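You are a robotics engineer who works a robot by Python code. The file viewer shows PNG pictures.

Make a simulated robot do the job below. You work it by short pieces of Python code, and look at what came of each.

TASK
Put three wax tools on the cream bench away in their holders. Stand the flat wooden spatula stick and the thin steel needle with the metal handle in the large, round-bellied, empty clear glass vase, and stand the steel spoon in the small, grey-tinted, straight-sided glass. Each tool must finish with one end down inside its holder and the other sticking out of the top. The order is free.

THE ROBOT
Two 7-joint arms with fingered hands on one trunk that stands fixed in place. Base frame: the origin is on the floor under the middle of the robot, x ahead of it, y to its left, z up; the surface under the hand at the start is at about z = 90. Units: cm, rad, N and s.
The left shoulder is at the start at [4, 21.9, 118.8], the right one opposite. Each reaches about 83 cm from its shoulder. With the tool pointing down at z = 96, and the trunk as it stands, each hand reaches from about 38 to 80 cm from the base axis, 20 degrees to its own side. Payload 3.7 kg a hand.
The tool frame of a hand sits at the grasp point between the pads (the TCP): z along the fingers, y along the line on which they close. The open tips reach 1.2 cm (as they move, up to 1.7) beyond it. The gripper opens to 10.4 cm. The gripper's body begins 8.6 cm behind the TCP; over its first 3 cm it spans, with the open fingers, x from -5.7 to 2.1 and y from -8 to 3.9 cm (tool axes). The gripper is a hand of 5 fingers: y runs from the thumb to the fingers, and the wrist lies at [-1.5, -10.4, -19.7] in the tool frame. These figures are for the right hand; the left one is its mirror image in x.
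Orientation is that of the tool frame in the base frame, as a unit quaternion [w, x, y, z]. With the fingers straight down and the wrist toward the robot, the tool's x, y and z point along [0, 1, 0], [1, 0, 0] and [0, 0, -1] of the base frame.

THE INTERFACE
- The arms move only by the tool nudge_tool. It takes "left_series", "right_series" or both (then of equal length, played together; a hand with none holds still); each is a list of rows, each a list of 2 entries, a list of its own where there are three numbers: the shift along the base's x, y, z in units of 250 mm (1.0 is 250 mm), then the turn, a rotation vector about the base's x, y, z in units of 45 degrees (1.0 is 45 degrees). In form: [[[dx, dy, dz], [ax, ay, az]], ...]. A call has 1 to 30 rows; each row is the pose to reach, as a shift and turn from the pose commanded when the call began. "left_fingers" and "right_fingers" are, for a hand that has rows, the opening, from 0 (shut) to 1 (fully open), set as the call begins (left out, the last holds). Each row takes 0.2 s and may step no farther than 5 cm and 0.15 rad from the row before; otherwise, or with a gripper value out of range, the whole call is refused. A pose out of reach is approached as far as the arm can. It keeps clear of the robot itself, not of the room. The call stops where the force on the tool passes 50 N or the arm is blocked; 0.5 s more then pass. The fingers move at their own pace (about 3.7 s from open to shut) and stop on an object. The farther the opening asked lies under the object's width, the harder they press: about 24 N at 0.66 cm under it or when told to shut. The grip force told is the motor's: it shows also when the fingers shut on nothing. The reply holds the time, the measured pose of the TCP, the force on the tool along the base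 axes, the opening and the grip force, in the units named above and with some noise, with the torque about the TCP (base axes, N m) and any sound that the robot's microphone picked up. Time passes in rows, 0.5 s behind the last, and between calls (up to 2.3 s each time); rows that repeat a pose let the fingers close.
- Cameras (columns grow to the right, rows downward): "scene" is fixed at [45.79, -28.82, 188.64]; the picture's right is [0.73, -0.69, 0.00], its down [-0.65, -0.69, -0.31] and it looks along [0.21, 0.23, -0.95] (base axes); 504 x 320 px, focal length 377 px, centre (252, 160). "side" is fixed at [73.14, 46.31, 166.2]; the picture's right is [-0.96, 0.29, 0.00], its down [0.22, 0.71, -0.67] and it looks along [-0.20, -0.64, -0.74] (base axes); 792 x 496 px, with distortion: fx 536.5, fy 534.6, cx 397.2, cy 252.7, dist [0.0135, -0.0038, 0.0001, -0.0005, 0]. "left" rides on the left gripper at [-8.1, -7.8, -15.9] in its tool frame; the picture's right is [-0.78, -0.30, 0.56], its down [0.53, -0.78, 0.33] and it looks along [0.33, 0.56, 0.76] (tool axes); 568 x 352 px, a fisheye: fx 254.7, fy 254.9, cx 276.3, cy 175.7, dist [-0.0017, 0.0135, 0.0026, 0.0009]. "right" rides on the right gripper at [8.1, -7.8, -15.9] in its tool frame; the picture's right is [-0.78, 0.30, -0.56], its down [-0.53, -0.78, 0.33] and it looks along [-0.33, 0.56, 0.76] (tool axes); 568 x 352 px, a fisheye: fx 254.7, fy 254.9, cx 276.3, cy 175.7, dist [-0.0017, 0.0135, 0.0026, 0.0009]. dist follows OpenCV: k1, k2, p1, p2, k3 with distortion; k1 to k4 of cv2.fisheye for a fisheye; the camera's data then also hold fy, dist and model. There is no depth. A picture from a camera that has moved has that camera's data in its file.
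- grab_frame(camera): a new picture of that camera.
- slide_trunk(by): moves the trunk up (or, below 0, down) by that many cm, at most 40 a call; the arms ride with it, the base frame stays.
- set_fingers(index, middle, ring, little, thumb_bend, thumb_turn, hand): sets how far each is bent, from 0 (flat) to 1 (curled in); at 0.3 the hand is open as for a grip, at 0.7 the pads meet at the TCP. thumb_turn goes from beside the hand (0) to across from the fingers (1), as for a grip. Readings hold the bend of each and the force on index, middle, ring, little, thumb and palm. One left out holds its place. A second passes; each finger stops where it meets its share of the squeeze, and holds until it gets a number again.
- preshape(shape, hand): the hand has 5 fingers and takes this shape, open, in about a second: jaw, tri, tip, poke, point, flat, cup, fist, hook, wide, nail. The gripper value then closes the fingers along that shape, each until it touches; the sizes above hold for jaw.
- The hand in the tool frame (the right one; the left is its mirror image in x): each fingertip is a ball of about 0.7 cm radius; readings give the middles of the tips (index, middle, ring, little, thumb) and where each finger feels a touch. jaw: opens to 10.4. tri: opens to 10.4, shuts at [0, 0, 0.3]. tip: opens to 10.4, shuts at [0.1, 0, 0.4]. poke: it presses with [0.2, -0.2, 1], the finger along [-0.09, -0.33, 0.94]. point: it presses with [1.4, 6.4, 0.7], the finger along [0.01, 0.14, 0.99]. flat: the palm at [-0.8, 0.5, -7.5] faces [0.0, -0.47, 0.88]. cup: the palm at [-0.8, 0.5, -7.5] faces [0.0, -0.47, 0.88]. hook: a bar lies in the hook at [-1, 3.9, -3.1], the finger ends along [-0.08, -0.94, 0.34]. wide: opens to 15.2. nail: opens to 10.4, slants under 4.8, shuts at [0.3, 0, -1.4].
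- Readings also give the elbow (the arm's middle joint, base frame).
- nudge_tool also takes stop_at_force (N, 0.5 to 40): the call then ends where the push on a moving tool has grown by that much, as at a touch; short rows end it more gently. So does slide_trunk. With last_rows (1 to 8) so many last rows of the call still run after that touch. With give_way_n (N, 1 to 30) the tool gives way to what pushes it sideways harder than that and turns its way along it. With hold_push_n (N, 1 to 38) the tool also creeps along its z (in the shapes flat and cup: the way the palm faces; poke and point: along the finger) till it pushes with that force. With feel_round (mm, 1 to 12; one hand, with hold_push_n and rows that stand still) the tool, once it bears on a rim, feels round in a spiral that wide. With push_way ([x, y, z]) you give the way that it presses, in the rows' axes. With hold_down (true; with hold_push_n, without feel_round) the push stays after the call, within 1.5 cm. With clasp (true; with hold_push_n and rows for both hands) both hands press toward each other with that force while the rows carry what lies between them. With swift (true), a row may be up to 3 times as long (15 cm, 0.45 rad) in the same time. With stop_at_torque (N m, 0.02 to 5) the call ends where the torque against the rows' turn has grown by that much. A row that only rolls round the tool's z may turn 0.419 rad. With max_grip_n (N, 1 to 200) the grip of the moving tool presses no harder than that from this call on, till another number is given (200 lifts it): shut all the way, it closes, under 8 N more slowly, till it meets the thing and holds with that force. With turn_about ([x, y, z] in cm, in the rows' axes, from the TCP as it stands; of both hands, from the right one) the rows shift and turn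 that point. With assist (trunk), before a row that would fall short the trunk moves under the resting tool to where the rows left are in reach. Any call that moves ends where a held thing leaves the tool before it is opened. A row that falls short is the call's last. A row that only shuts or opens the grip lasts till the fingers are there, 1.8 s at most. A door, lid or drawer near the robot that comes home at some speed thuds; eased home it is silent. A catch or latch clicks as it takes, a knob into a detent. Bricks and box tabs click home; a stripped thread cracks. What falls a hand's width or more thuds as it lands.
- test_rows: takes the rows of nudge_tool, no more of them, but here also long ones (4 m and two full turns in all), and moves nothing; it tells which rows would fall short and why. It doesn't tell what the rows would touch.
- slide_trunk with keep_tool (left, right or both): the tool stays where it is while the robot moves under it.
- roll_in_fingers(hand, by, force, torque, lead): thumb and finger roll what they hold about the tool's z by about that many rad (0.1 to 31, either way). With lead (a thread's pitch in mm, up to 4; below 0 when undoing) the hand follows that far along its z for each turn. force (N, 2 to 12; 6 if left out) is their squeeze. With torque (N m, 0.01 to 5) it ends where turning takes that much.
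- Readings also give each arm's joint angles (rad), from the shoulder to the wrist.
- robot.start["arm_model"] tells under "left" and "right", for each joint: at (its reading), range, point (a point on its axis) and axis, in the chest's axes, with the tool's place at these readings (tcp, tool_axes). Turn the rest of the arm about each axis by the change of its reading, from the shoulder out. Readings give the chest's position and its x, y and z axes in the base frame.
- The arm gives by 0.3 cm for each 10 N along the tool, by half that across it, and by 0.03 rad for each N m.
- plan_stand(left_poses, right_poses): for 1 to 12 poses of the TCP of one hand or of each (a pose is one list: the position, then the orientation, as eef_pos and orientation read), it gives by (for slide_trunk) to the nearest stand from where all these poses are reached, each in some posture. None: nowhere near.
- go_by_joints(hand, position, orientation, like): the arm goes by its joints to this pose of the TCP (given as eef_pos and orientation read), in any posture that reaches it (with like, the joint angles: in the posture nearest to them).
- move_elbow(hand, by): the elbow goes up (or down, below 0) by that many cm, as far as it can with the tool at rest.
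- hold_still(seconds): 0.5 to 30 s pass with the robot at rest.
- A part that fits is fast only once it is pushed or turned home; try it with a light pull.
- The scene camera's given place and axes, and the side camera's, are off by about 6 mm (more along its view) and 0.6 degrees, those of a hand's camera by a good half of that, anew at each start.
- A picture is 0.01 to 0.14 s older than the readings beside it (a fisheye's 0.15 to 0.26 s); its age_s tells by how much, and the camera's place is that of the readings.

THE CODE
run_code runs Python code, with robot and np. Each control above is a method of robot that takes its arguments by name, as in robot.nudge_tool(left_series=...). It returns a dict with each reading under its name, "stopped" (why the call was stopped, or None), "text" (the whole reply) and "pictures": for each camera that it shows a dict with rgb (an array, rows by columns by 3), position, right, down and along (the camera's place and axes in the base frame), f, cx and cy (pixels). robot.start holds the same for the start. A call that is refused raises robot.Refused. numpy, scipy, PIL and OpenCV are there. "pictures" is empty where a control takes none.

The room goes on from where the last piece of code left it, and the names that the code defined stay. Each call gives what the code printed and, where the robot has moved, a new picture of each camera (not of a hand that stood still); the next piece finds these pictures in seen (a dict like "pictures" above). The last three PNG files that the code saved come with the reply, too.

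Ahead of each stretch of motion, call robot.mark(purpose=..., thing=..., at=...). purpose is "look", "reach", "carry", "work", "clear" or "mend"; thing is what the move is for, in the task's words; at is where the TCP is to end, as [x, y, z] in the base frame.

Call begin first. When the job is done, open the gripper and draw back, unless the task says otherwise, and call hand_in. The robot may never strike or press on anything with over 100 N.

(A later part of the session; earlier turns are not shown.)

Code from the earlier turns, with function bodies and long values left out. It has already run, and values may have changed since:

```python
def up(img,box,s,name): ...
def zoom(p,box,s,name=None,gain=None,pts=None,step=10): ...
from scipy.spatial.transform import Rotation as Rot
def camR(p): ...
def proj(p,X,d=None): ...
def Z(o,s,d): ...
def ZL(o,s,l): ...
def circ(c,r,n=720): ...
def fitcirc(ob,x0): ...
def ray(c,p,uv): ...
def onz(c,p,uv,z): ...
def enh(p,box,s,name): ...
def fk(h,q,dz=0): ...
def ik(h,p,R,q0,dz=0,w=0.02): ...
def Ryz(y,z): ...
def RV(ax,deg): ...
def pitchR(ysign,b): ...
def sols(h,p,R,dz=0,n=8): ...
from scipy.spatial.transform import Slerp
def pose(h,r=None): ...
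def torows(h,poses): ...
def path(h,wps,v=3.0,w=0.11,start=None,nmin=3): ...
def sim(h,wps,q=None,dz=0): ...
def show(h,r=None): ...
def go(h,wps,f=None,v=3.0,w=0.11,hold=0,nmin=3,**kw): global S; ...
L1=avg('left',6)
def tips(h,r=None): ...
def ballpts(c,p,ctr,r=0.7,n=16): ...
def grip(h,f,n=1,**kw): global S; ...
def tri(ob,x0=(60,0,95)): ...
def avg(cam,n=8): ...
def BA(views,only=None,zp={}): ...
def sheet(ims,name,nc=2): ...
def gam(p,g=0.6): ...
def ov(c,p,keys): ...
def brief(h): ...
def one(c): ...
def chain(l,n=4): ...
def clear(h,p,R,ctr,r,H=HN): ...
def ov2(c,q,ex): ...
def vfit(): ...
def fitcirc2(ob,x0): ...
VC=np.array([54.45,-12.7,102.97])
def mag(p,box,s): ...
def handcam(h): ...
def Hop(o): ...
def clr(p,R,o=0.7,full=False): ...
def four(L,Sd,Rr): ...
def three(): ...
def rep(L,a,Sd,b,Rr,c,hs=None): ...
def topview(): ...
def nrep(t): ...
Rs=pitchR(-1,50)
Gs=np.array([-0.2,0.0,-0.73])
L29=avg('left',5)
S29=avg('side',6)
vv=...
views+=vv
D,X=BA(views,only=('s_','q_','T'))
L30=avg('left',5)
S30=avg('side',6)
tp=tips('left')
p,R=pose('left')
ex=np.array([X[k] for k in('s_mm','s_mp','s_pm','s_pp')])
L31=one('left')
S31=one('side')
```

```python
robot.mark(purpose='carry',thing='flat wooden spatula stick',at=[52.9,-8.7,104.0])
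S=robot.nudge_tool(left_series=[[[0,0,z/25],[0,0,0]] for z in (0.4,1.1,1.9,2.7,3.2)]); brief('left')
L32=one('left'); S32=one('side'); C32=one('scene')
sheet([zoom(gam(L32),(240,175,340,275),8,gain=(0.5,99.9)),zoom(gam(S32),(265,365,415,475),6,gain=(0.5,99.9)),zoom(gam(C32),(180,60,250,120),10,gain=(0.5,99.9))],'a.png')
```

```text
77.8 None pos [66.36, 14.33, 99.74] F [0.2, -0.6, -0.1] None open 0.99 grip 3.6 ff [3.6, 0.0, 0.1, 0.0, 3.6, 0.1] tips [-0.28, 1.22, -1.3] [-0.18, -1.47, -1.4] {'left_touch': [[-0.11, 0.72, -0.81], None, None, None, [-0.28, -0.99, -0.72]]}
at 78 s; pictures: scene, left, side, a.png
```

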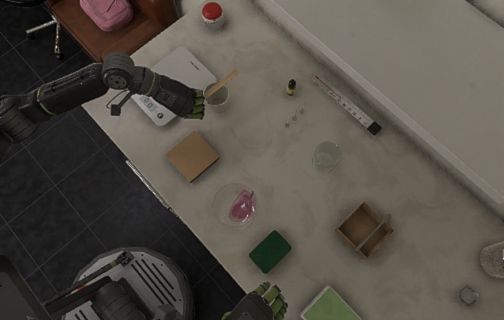

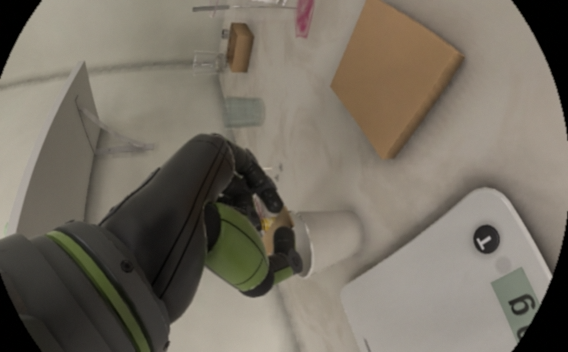

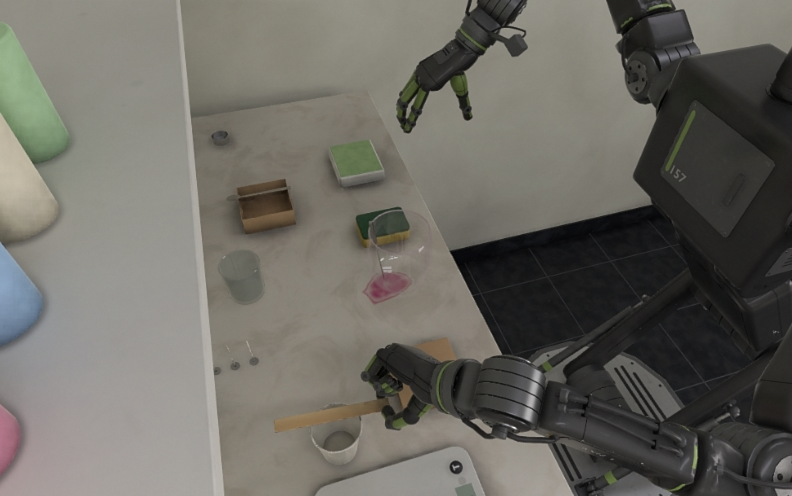

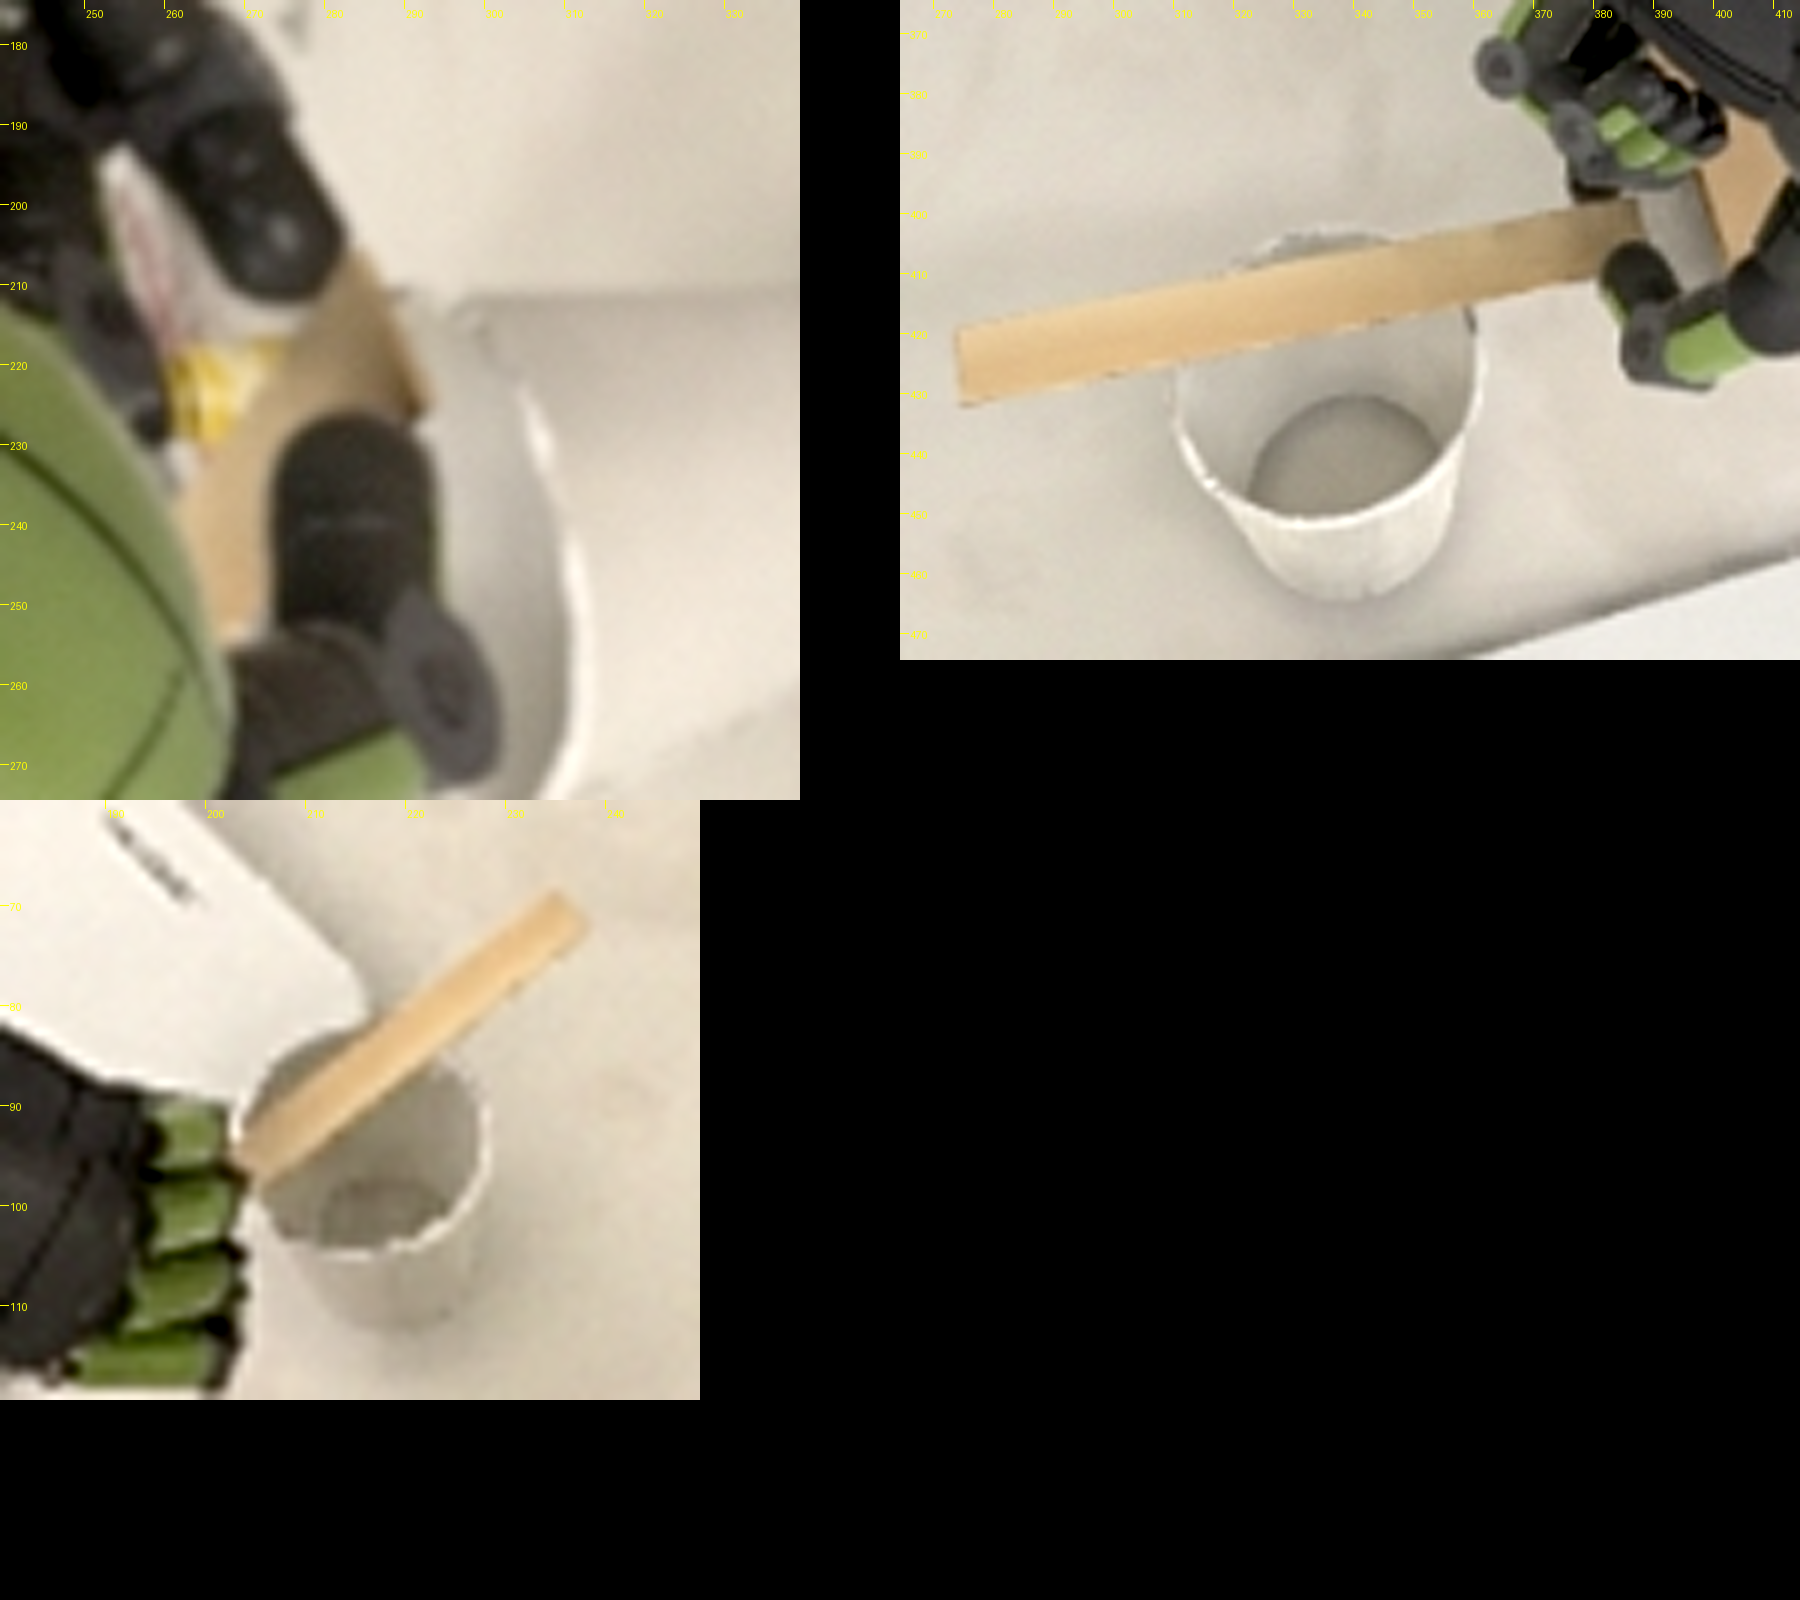

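```python
p,R=pose('left')
a,e1=tri([('side',S32,ZL((265,365),6,[(959-900,407)])[0]),('scene',C32,ZL((180,60),10,[(556,887-800)])[0])])
b,e2=tri([('side',S32,ZL((265,365),6,[(951-900,330)])[0]),('scene',C32,ZL((180,60),10,[(595,925-800)])[0])])
c,e3=tri([('side',S32,ZL((265,365),6,[(1637-900,197)])[0]),('left',L32,ZL((240,175),8,[(356,243)])[0])])
print(a,b,c,e1,e2,e3,np.linalg.norm(b-c))
st=R.T@((a+b)/2-p-[0,0,0.09]); sg=np.array([-0.2,-0.14,-0.76]); sd=(st-sg)/np.linalg.norm(st-sg); print(st,sd,np.degrees(np.arccos(sd[2])),np.linalg.norm(st-sg))
def frame(d,w): d=d/np.linalg.norm(d); w=w-d*(w@d); w=w/np.linalg.norm(w); return np.stack([d,w,np.cross(d,w)],1)
def stickR(az,th):
    az,th=np.radians([az,th]); u=np.array([np.sin(th)*np.cos(az),np.sin(th)*np.sin(az),np.cos(th)])
    return frame(-u,np.array([np.sin(az),-np.cos(az),0]))@frame(sd,np.array([0,1.,0])).T
AZ=110; ua=np.array([np.cos(np.radians(AZ)),np.sin(np.radians(AZ)),0])
Rsf=stickR(AZ,11); print(Rsf)
Rsa=stickR(AZ,6)
sl=Slerp([0,1],Rot.from_matrix([R,Rsa]))
over=np.array([*(VC+0.9*ua)[:2],105.0])-Rsa@st
wps=[([65.5,13.5,104.5],sl(0.08).as_matrix()),([60,5,116],sl(0.5).as_matrix()),([55,-7,120],sl(0.87).as_matrix()),(over,Rsa)]
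pp=path('left',wps,v=2.5,w=0.115); print(len(pp)); print(np.array([np.r_[q+Q@st] for q,Q in pp])[::2].round(1))
fin=np.array([*(VC+2.05*ua)[:2],90.6])-Rsf@st
sim('left',wps+[(fin,Rsf)]); print(robot.test_rows(left_series=torows('left',wps+[(fin,Rsf)]))['text'])
```

```text
[ 79.505  14.742 100.84 ] [ 79.403  13.089 101.029] [64.431 13.754 99.759] 0.2 0.2 0.5 15.040667158009564
[10.723  0.447  7.594] [0.794 0.043 0.607] 52.629294459638025 13.764024896573181
[[-0.184  0.942  0.282]
 [ 0.407  0.334 -0.85 ]
 [-0.895 -0.042 -0.444]]
24
[[ 79.3  14.1 101.5]
 [ 78.6  14.6 104.3]
 [ 77.2  14.9 106. ]
 [ 75.3  14.4 107.1]
 [ 73.   13.2 107.7]
 [ 70.5  11.4 107.9]
 [ 67.7   9.  107.7]
 [ 64.7   5.7 107.6]
 [ 61.6   1.7 107.5]
 [ 58.8  -2.8 107.4]
 [ 56.2  -7.3 106.8]
 [ 54.5 -11.1 105.3]]
[ 65.5  13.5 104.5] [ 1.17  0.55 -0.79  1.35  1.35 -1.09 -1.08] err 0.0 elb [ 30.  37. 109.] wr [ 54.  25. 120.] cam [ 49.  20. 112.]
[ 60   5 116] [ 1.22  0.46 -0.67  1.61  1.09 -1.17  0.26] err 0.0 elb [ 32.  35. 110.] wr [ 48.  19. 129.] cam [ 45.   9. 128.]
[ 55  -7 120] [ 1.17  0.13 -0.65  1.8   0.57 -1.46  1.41] err 0.0 elb [ 34.  25. 108.] wr [ 41.   7. 130.] cam [ 44.  -2. 135.]
[ 53.9 -11.  118.1] [ 1.08 -0.01 -0.69  1.82  0.36 -1.54  1.74] err 0.0 elb [ 33.  20. 105.] wr [ 39.   2. 128.] cam [ 44.  -5. 134.]
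[ 53.2  -8.8 103.6] [ 0.67  0.17 -0.78  1.93  0.18 -1.15  1.78] err 0.0 elb [25. 26. 95.] wr [ 37.   5. 111.] cam [ 43.  -1. 118.]
every row is in reach
left fingertips at the last pose, as now bent (base frame): [[53.9, -7.4, 104.4], [51.1, -3.9, 105.2], [50.3, -2.8, 104.0], [49.8, -1.8, 103.3], [51.3, -8.2, 104.4]]
at 78 s; pictures: scene, side
```

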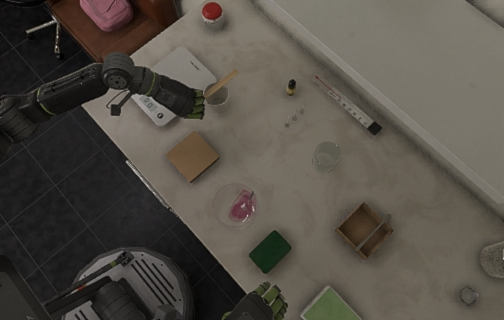

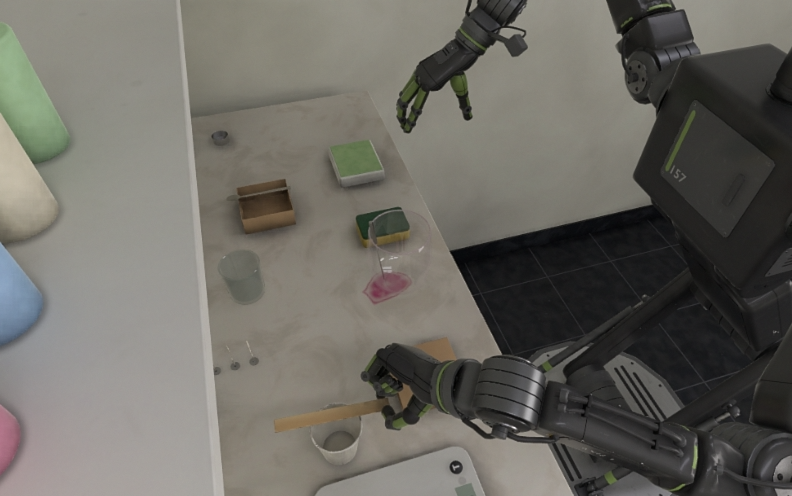

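```python
go('left',wps,v=2.5,w=0.115); brief('left'); print(S['left_elbow'],S['left_joint angles'])
L33=one('left'); S33=avg('side',2); C33=avg('scene',2); R33=avg('right',2)
p,R=pose('left'); tp=tips('left'); ex=np.array([p+R@(st+[0,0.8,0]),p+R@(st-[0,0.8,0])]); print(ex)
sheet([zoom(gam(S33),(350,140,460,300),6,gain=(0.5,99.9),pts=ov2('side',S33,ex)),zoom(gam(R33),(100,0,210,140),7,gain=(0.5,99.9),pts=ov2('right',R33,ex))],'a.png')
```

```text
83.1 None pos [53.92, -11.01, 118.09] F [0.6, 0.2, -0.5] None open 0.99 grip 4.0 ff [3.5, 0.1, 0.0, 0.0, 3.5, 0.0] tips [-0.28, 1.22, -1.3] [-0.18, -1.47, -1.4] {'left_touch': [[-0.02, 0.76, -0.64], None, None, None, [-0.36, -0.99, -0.68]]}
[34.11, 24.19, 108.42] [1.194, 0.122, -0.838, 1.834, 0.475, -1.466, 1.911]
[[ 54.903 -11.697 104.946]
 [ 53.399 -12.238 105.013]]
at 83 s; pictures: scene, left, side, a.png
```

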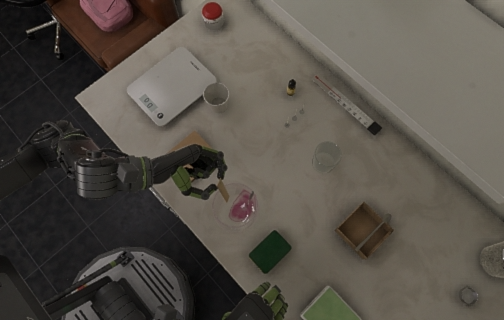

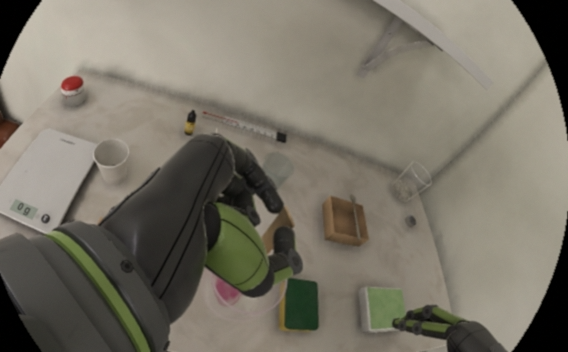

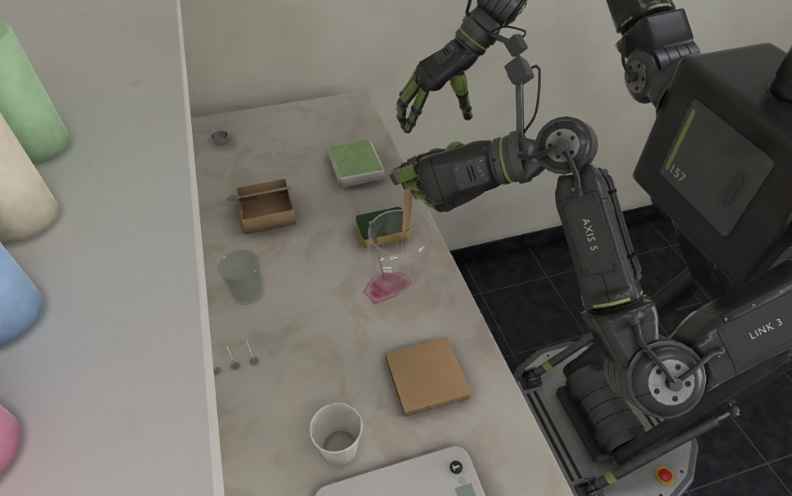

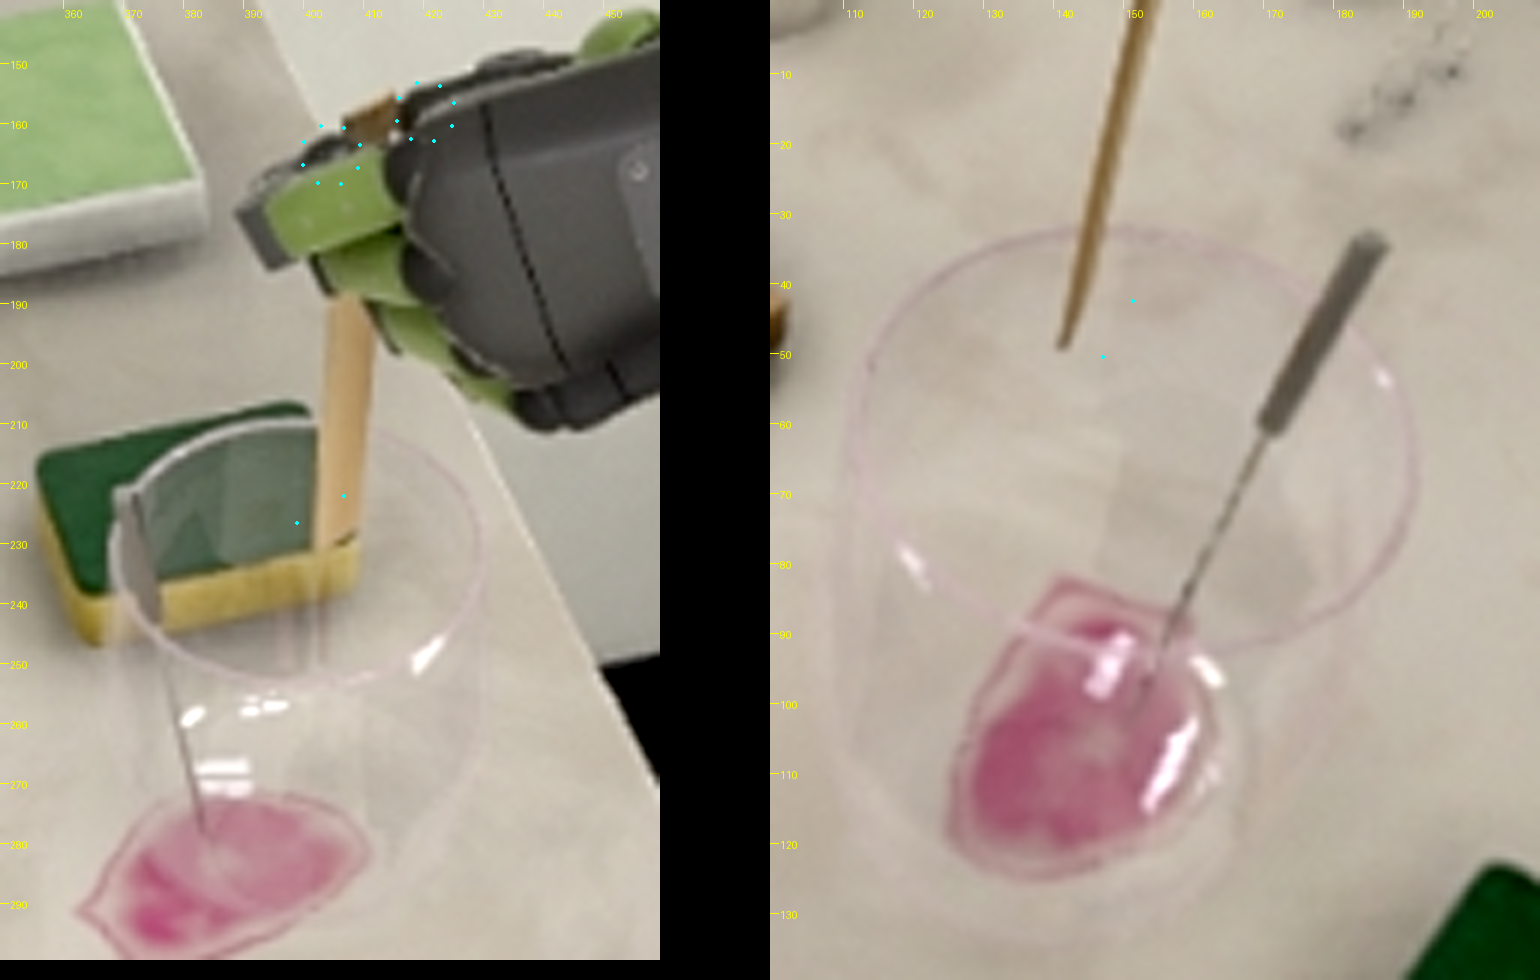

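```python
a,e1=tri([('side',S33,(401.8,231.3)),('right',R33,(145.0,41.0))]); b,e2=tri([('side',S33,(409.3,227.6)),('right',R33,(141.3,49.7))]); print(a,b,e1,e2,np.linalg.norm(a-b))
sheet([zoom(gam(L33),(250,185,320,255),10,gain=(0.5,99.9)),zoom(gam(C33),(200,165,245,210),16,gain=(0.5,99.9),pts=proj(C33,[a,b],D['scene'])),zoom(gam(S33),(390,205,425,240),20,gain=(0.5,99.9),pts=proj(S33,[a,b],D['side']))],'a.png')
st2=R.T@((a+b)/2-p); sd2=(st2-sg)/np.linalg.norm(st2-sg); print(st2,sd2,np.degrees(np.arccos(sd2[2])),np.linalg.norm(st2-sg),R.T@(a-b))
```

```text
[ 54.743 -10.84  104.705] [ 53.337 -11.431 104.606] 0.3 0.6 1.5283436580778245
[11.417  0.637  7.055] [0.828 0.055 0.557] 56.129777216110455 14.022098360054256 [-0.099  1.517 -0.153]
at 83 s; pictures: a.png
```

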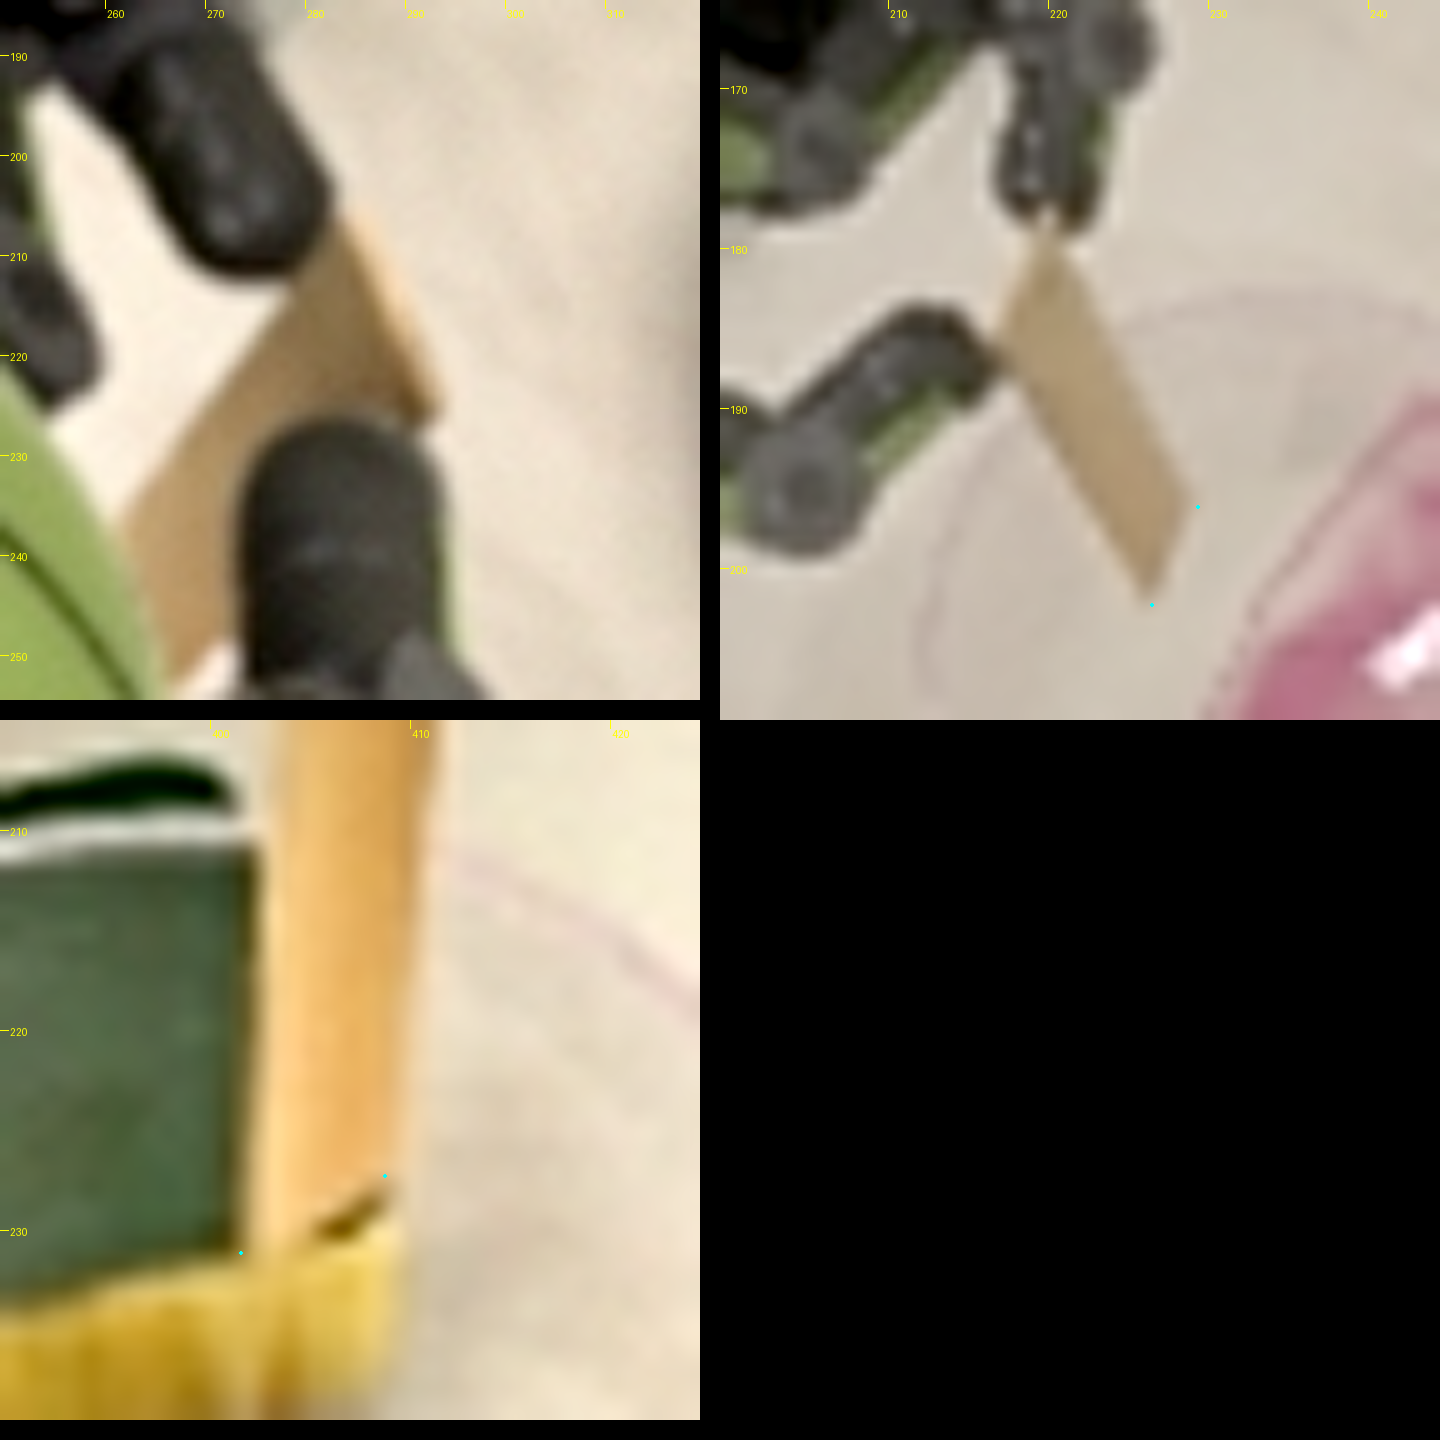

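```python
st,sd=st2,sd2; Rsf=stickR(AZ,10.2)
fin=np.array([*(VC+2.05*ua)[:2],91.0])-Rsf@st; print(fin,clear('left',fin-[0,0,0.5],Rsf,VC,5.07))
go('left',[(fin,Rsf)],v=1.5,hold=1); brief('left')
def stv():
    Sd=avg('side',3); C=avg('scene',4); Rr=avg('right',4)
    p,R=pose('left'); ex=np.array([p+R@(st+[0,0.8,0]),p+R@(st-[0,0.8,0]),p+R@(sg-sd+[0,0.8,0]),p+R@(sg-sd-[0,0.8,0])]); print(ex)
    sheet([zoom(gam(Sd),(355,205,455,315),7,gain=(0.5,99.9),pts=proj(Sd,ex,D['side'])),zoom(gam(Rr),(95,0,205,130),7,gain=(0.5,99.9),pts=proj(Rr,ex,D['right'])),zoom(gam(C),(200,170,260,225),12,gain=(0.5,99.9),pts=proj(C,ex,D['scene']))],'a.png'); return Sd,C,Rr
S34,C34,R34=stv()
```

```text
[ 53.211  -8.983 104.305] 0.7946003298306478
86.6 None pos [53.17, -9.02, 104.22] F [0.6, -0.2, 0.3] None open 0.99 grip 3.5 ff [3.5, 0.0, 0.0, 0.0, 3.5, 0.0] tips [-0.28, 1.22, -1.3] [-0.18, -1.47, -1.4] {'left_touch': [[-0.09, 0.67, -0.64], None, None, None, [-0.28, -0.99, -0.75]]}
[[ 54.414 -10.507  90.863]
 [ 52.908 -11.039  90.954]
 [ 53.556  -8.049 105.658]
 [ 52.05   -8.581 105.749]]
at 87 s; pictures: scene, left, side, a.png
```

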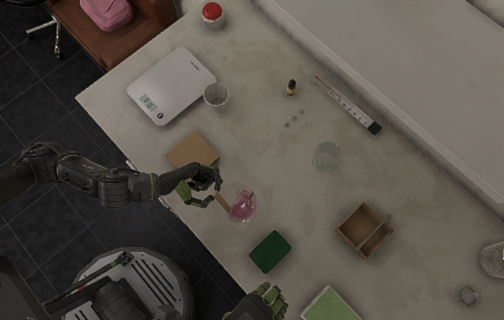

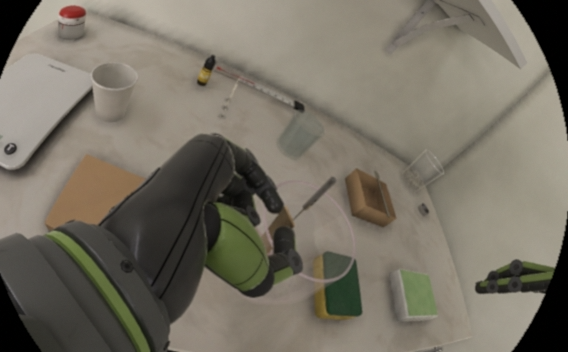

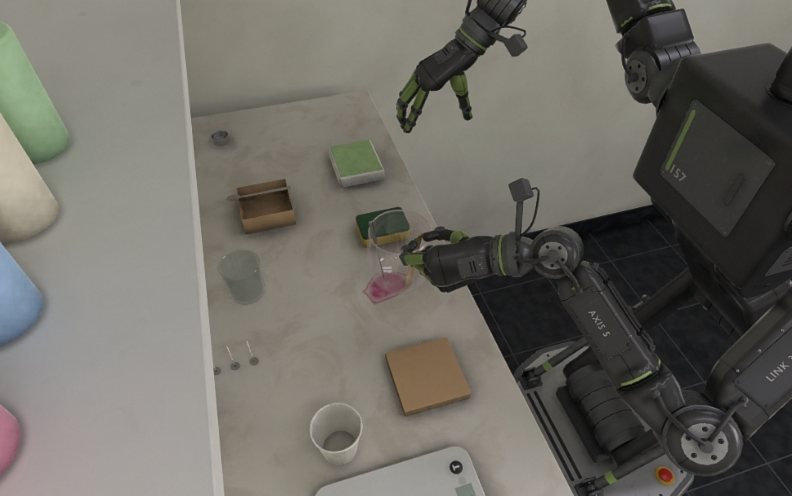

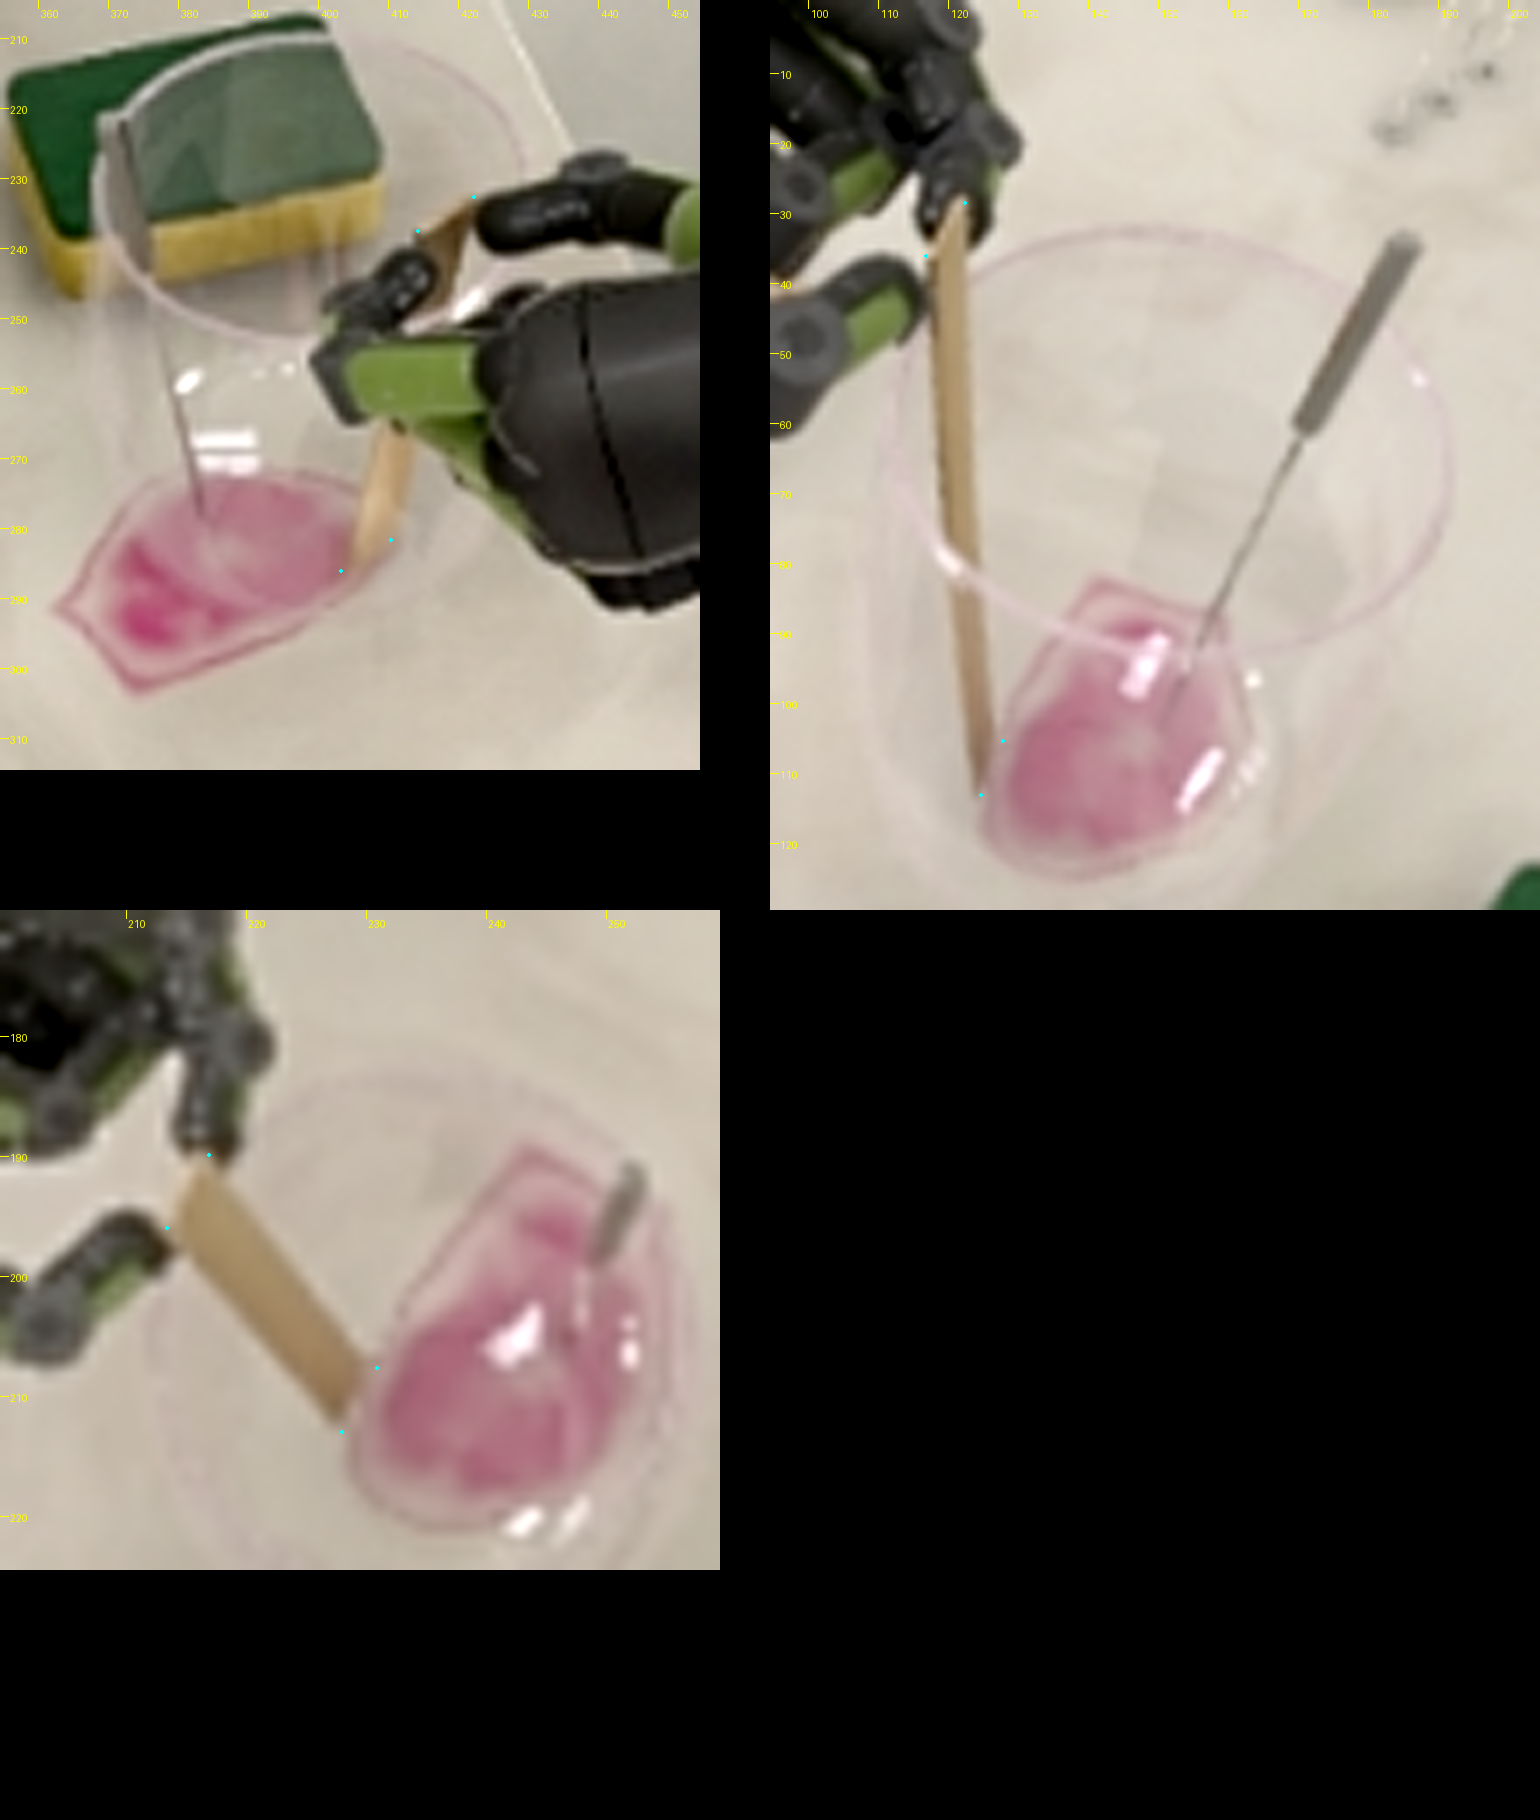

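```python
S=robot.nudge_tool(left_series=[[[0,0,-z/25],[0,0,0]] for z in (0.18,0.32,0.4)]); brief('left')
robot.mark(purpose='clear',thing='flat wooden spatula stick',at=[48,14,114])
grip('left',0.23,n=2); brief('left')
S35,C35,R35=stv()
```

```text
87.5 None pos [53.22, -8.86, 103.92] F [0.1, 0.0, 0.2] None open 0.99 grip 3.7 ff [3.5, 0.0, 0.0, 0.0, 3.5, 0.0] tips [-0.28, 1.22, -1.3] [-0.18, -1.47, -1.4] {'left_touch': [[-0.15, 0.69, -0.72], None, None, None, [-0.3, -1.01, -0.65]]}
89.0 None pos [53.21, -8.86, 103.94] F [-0.2, -0.3, 0.3] [-0.03, 0.1, -0.03] open 2.44 grip 0.0 ff [0.0, 0.0, 0.0, 0.0, 0.1, 0.0] tips [-0.22, 1.91, -1.38] [-0.13, -1.99, -1.53] {}
[[ 54.461 -10.337  90.582]
 [ 52.954 -10.868  90.672]
 [ 53.596  -7.891 105.379]
 [ 52.09   -8.421 105.468]]
at 89 s; pictures: scene, left, side, a.png
```

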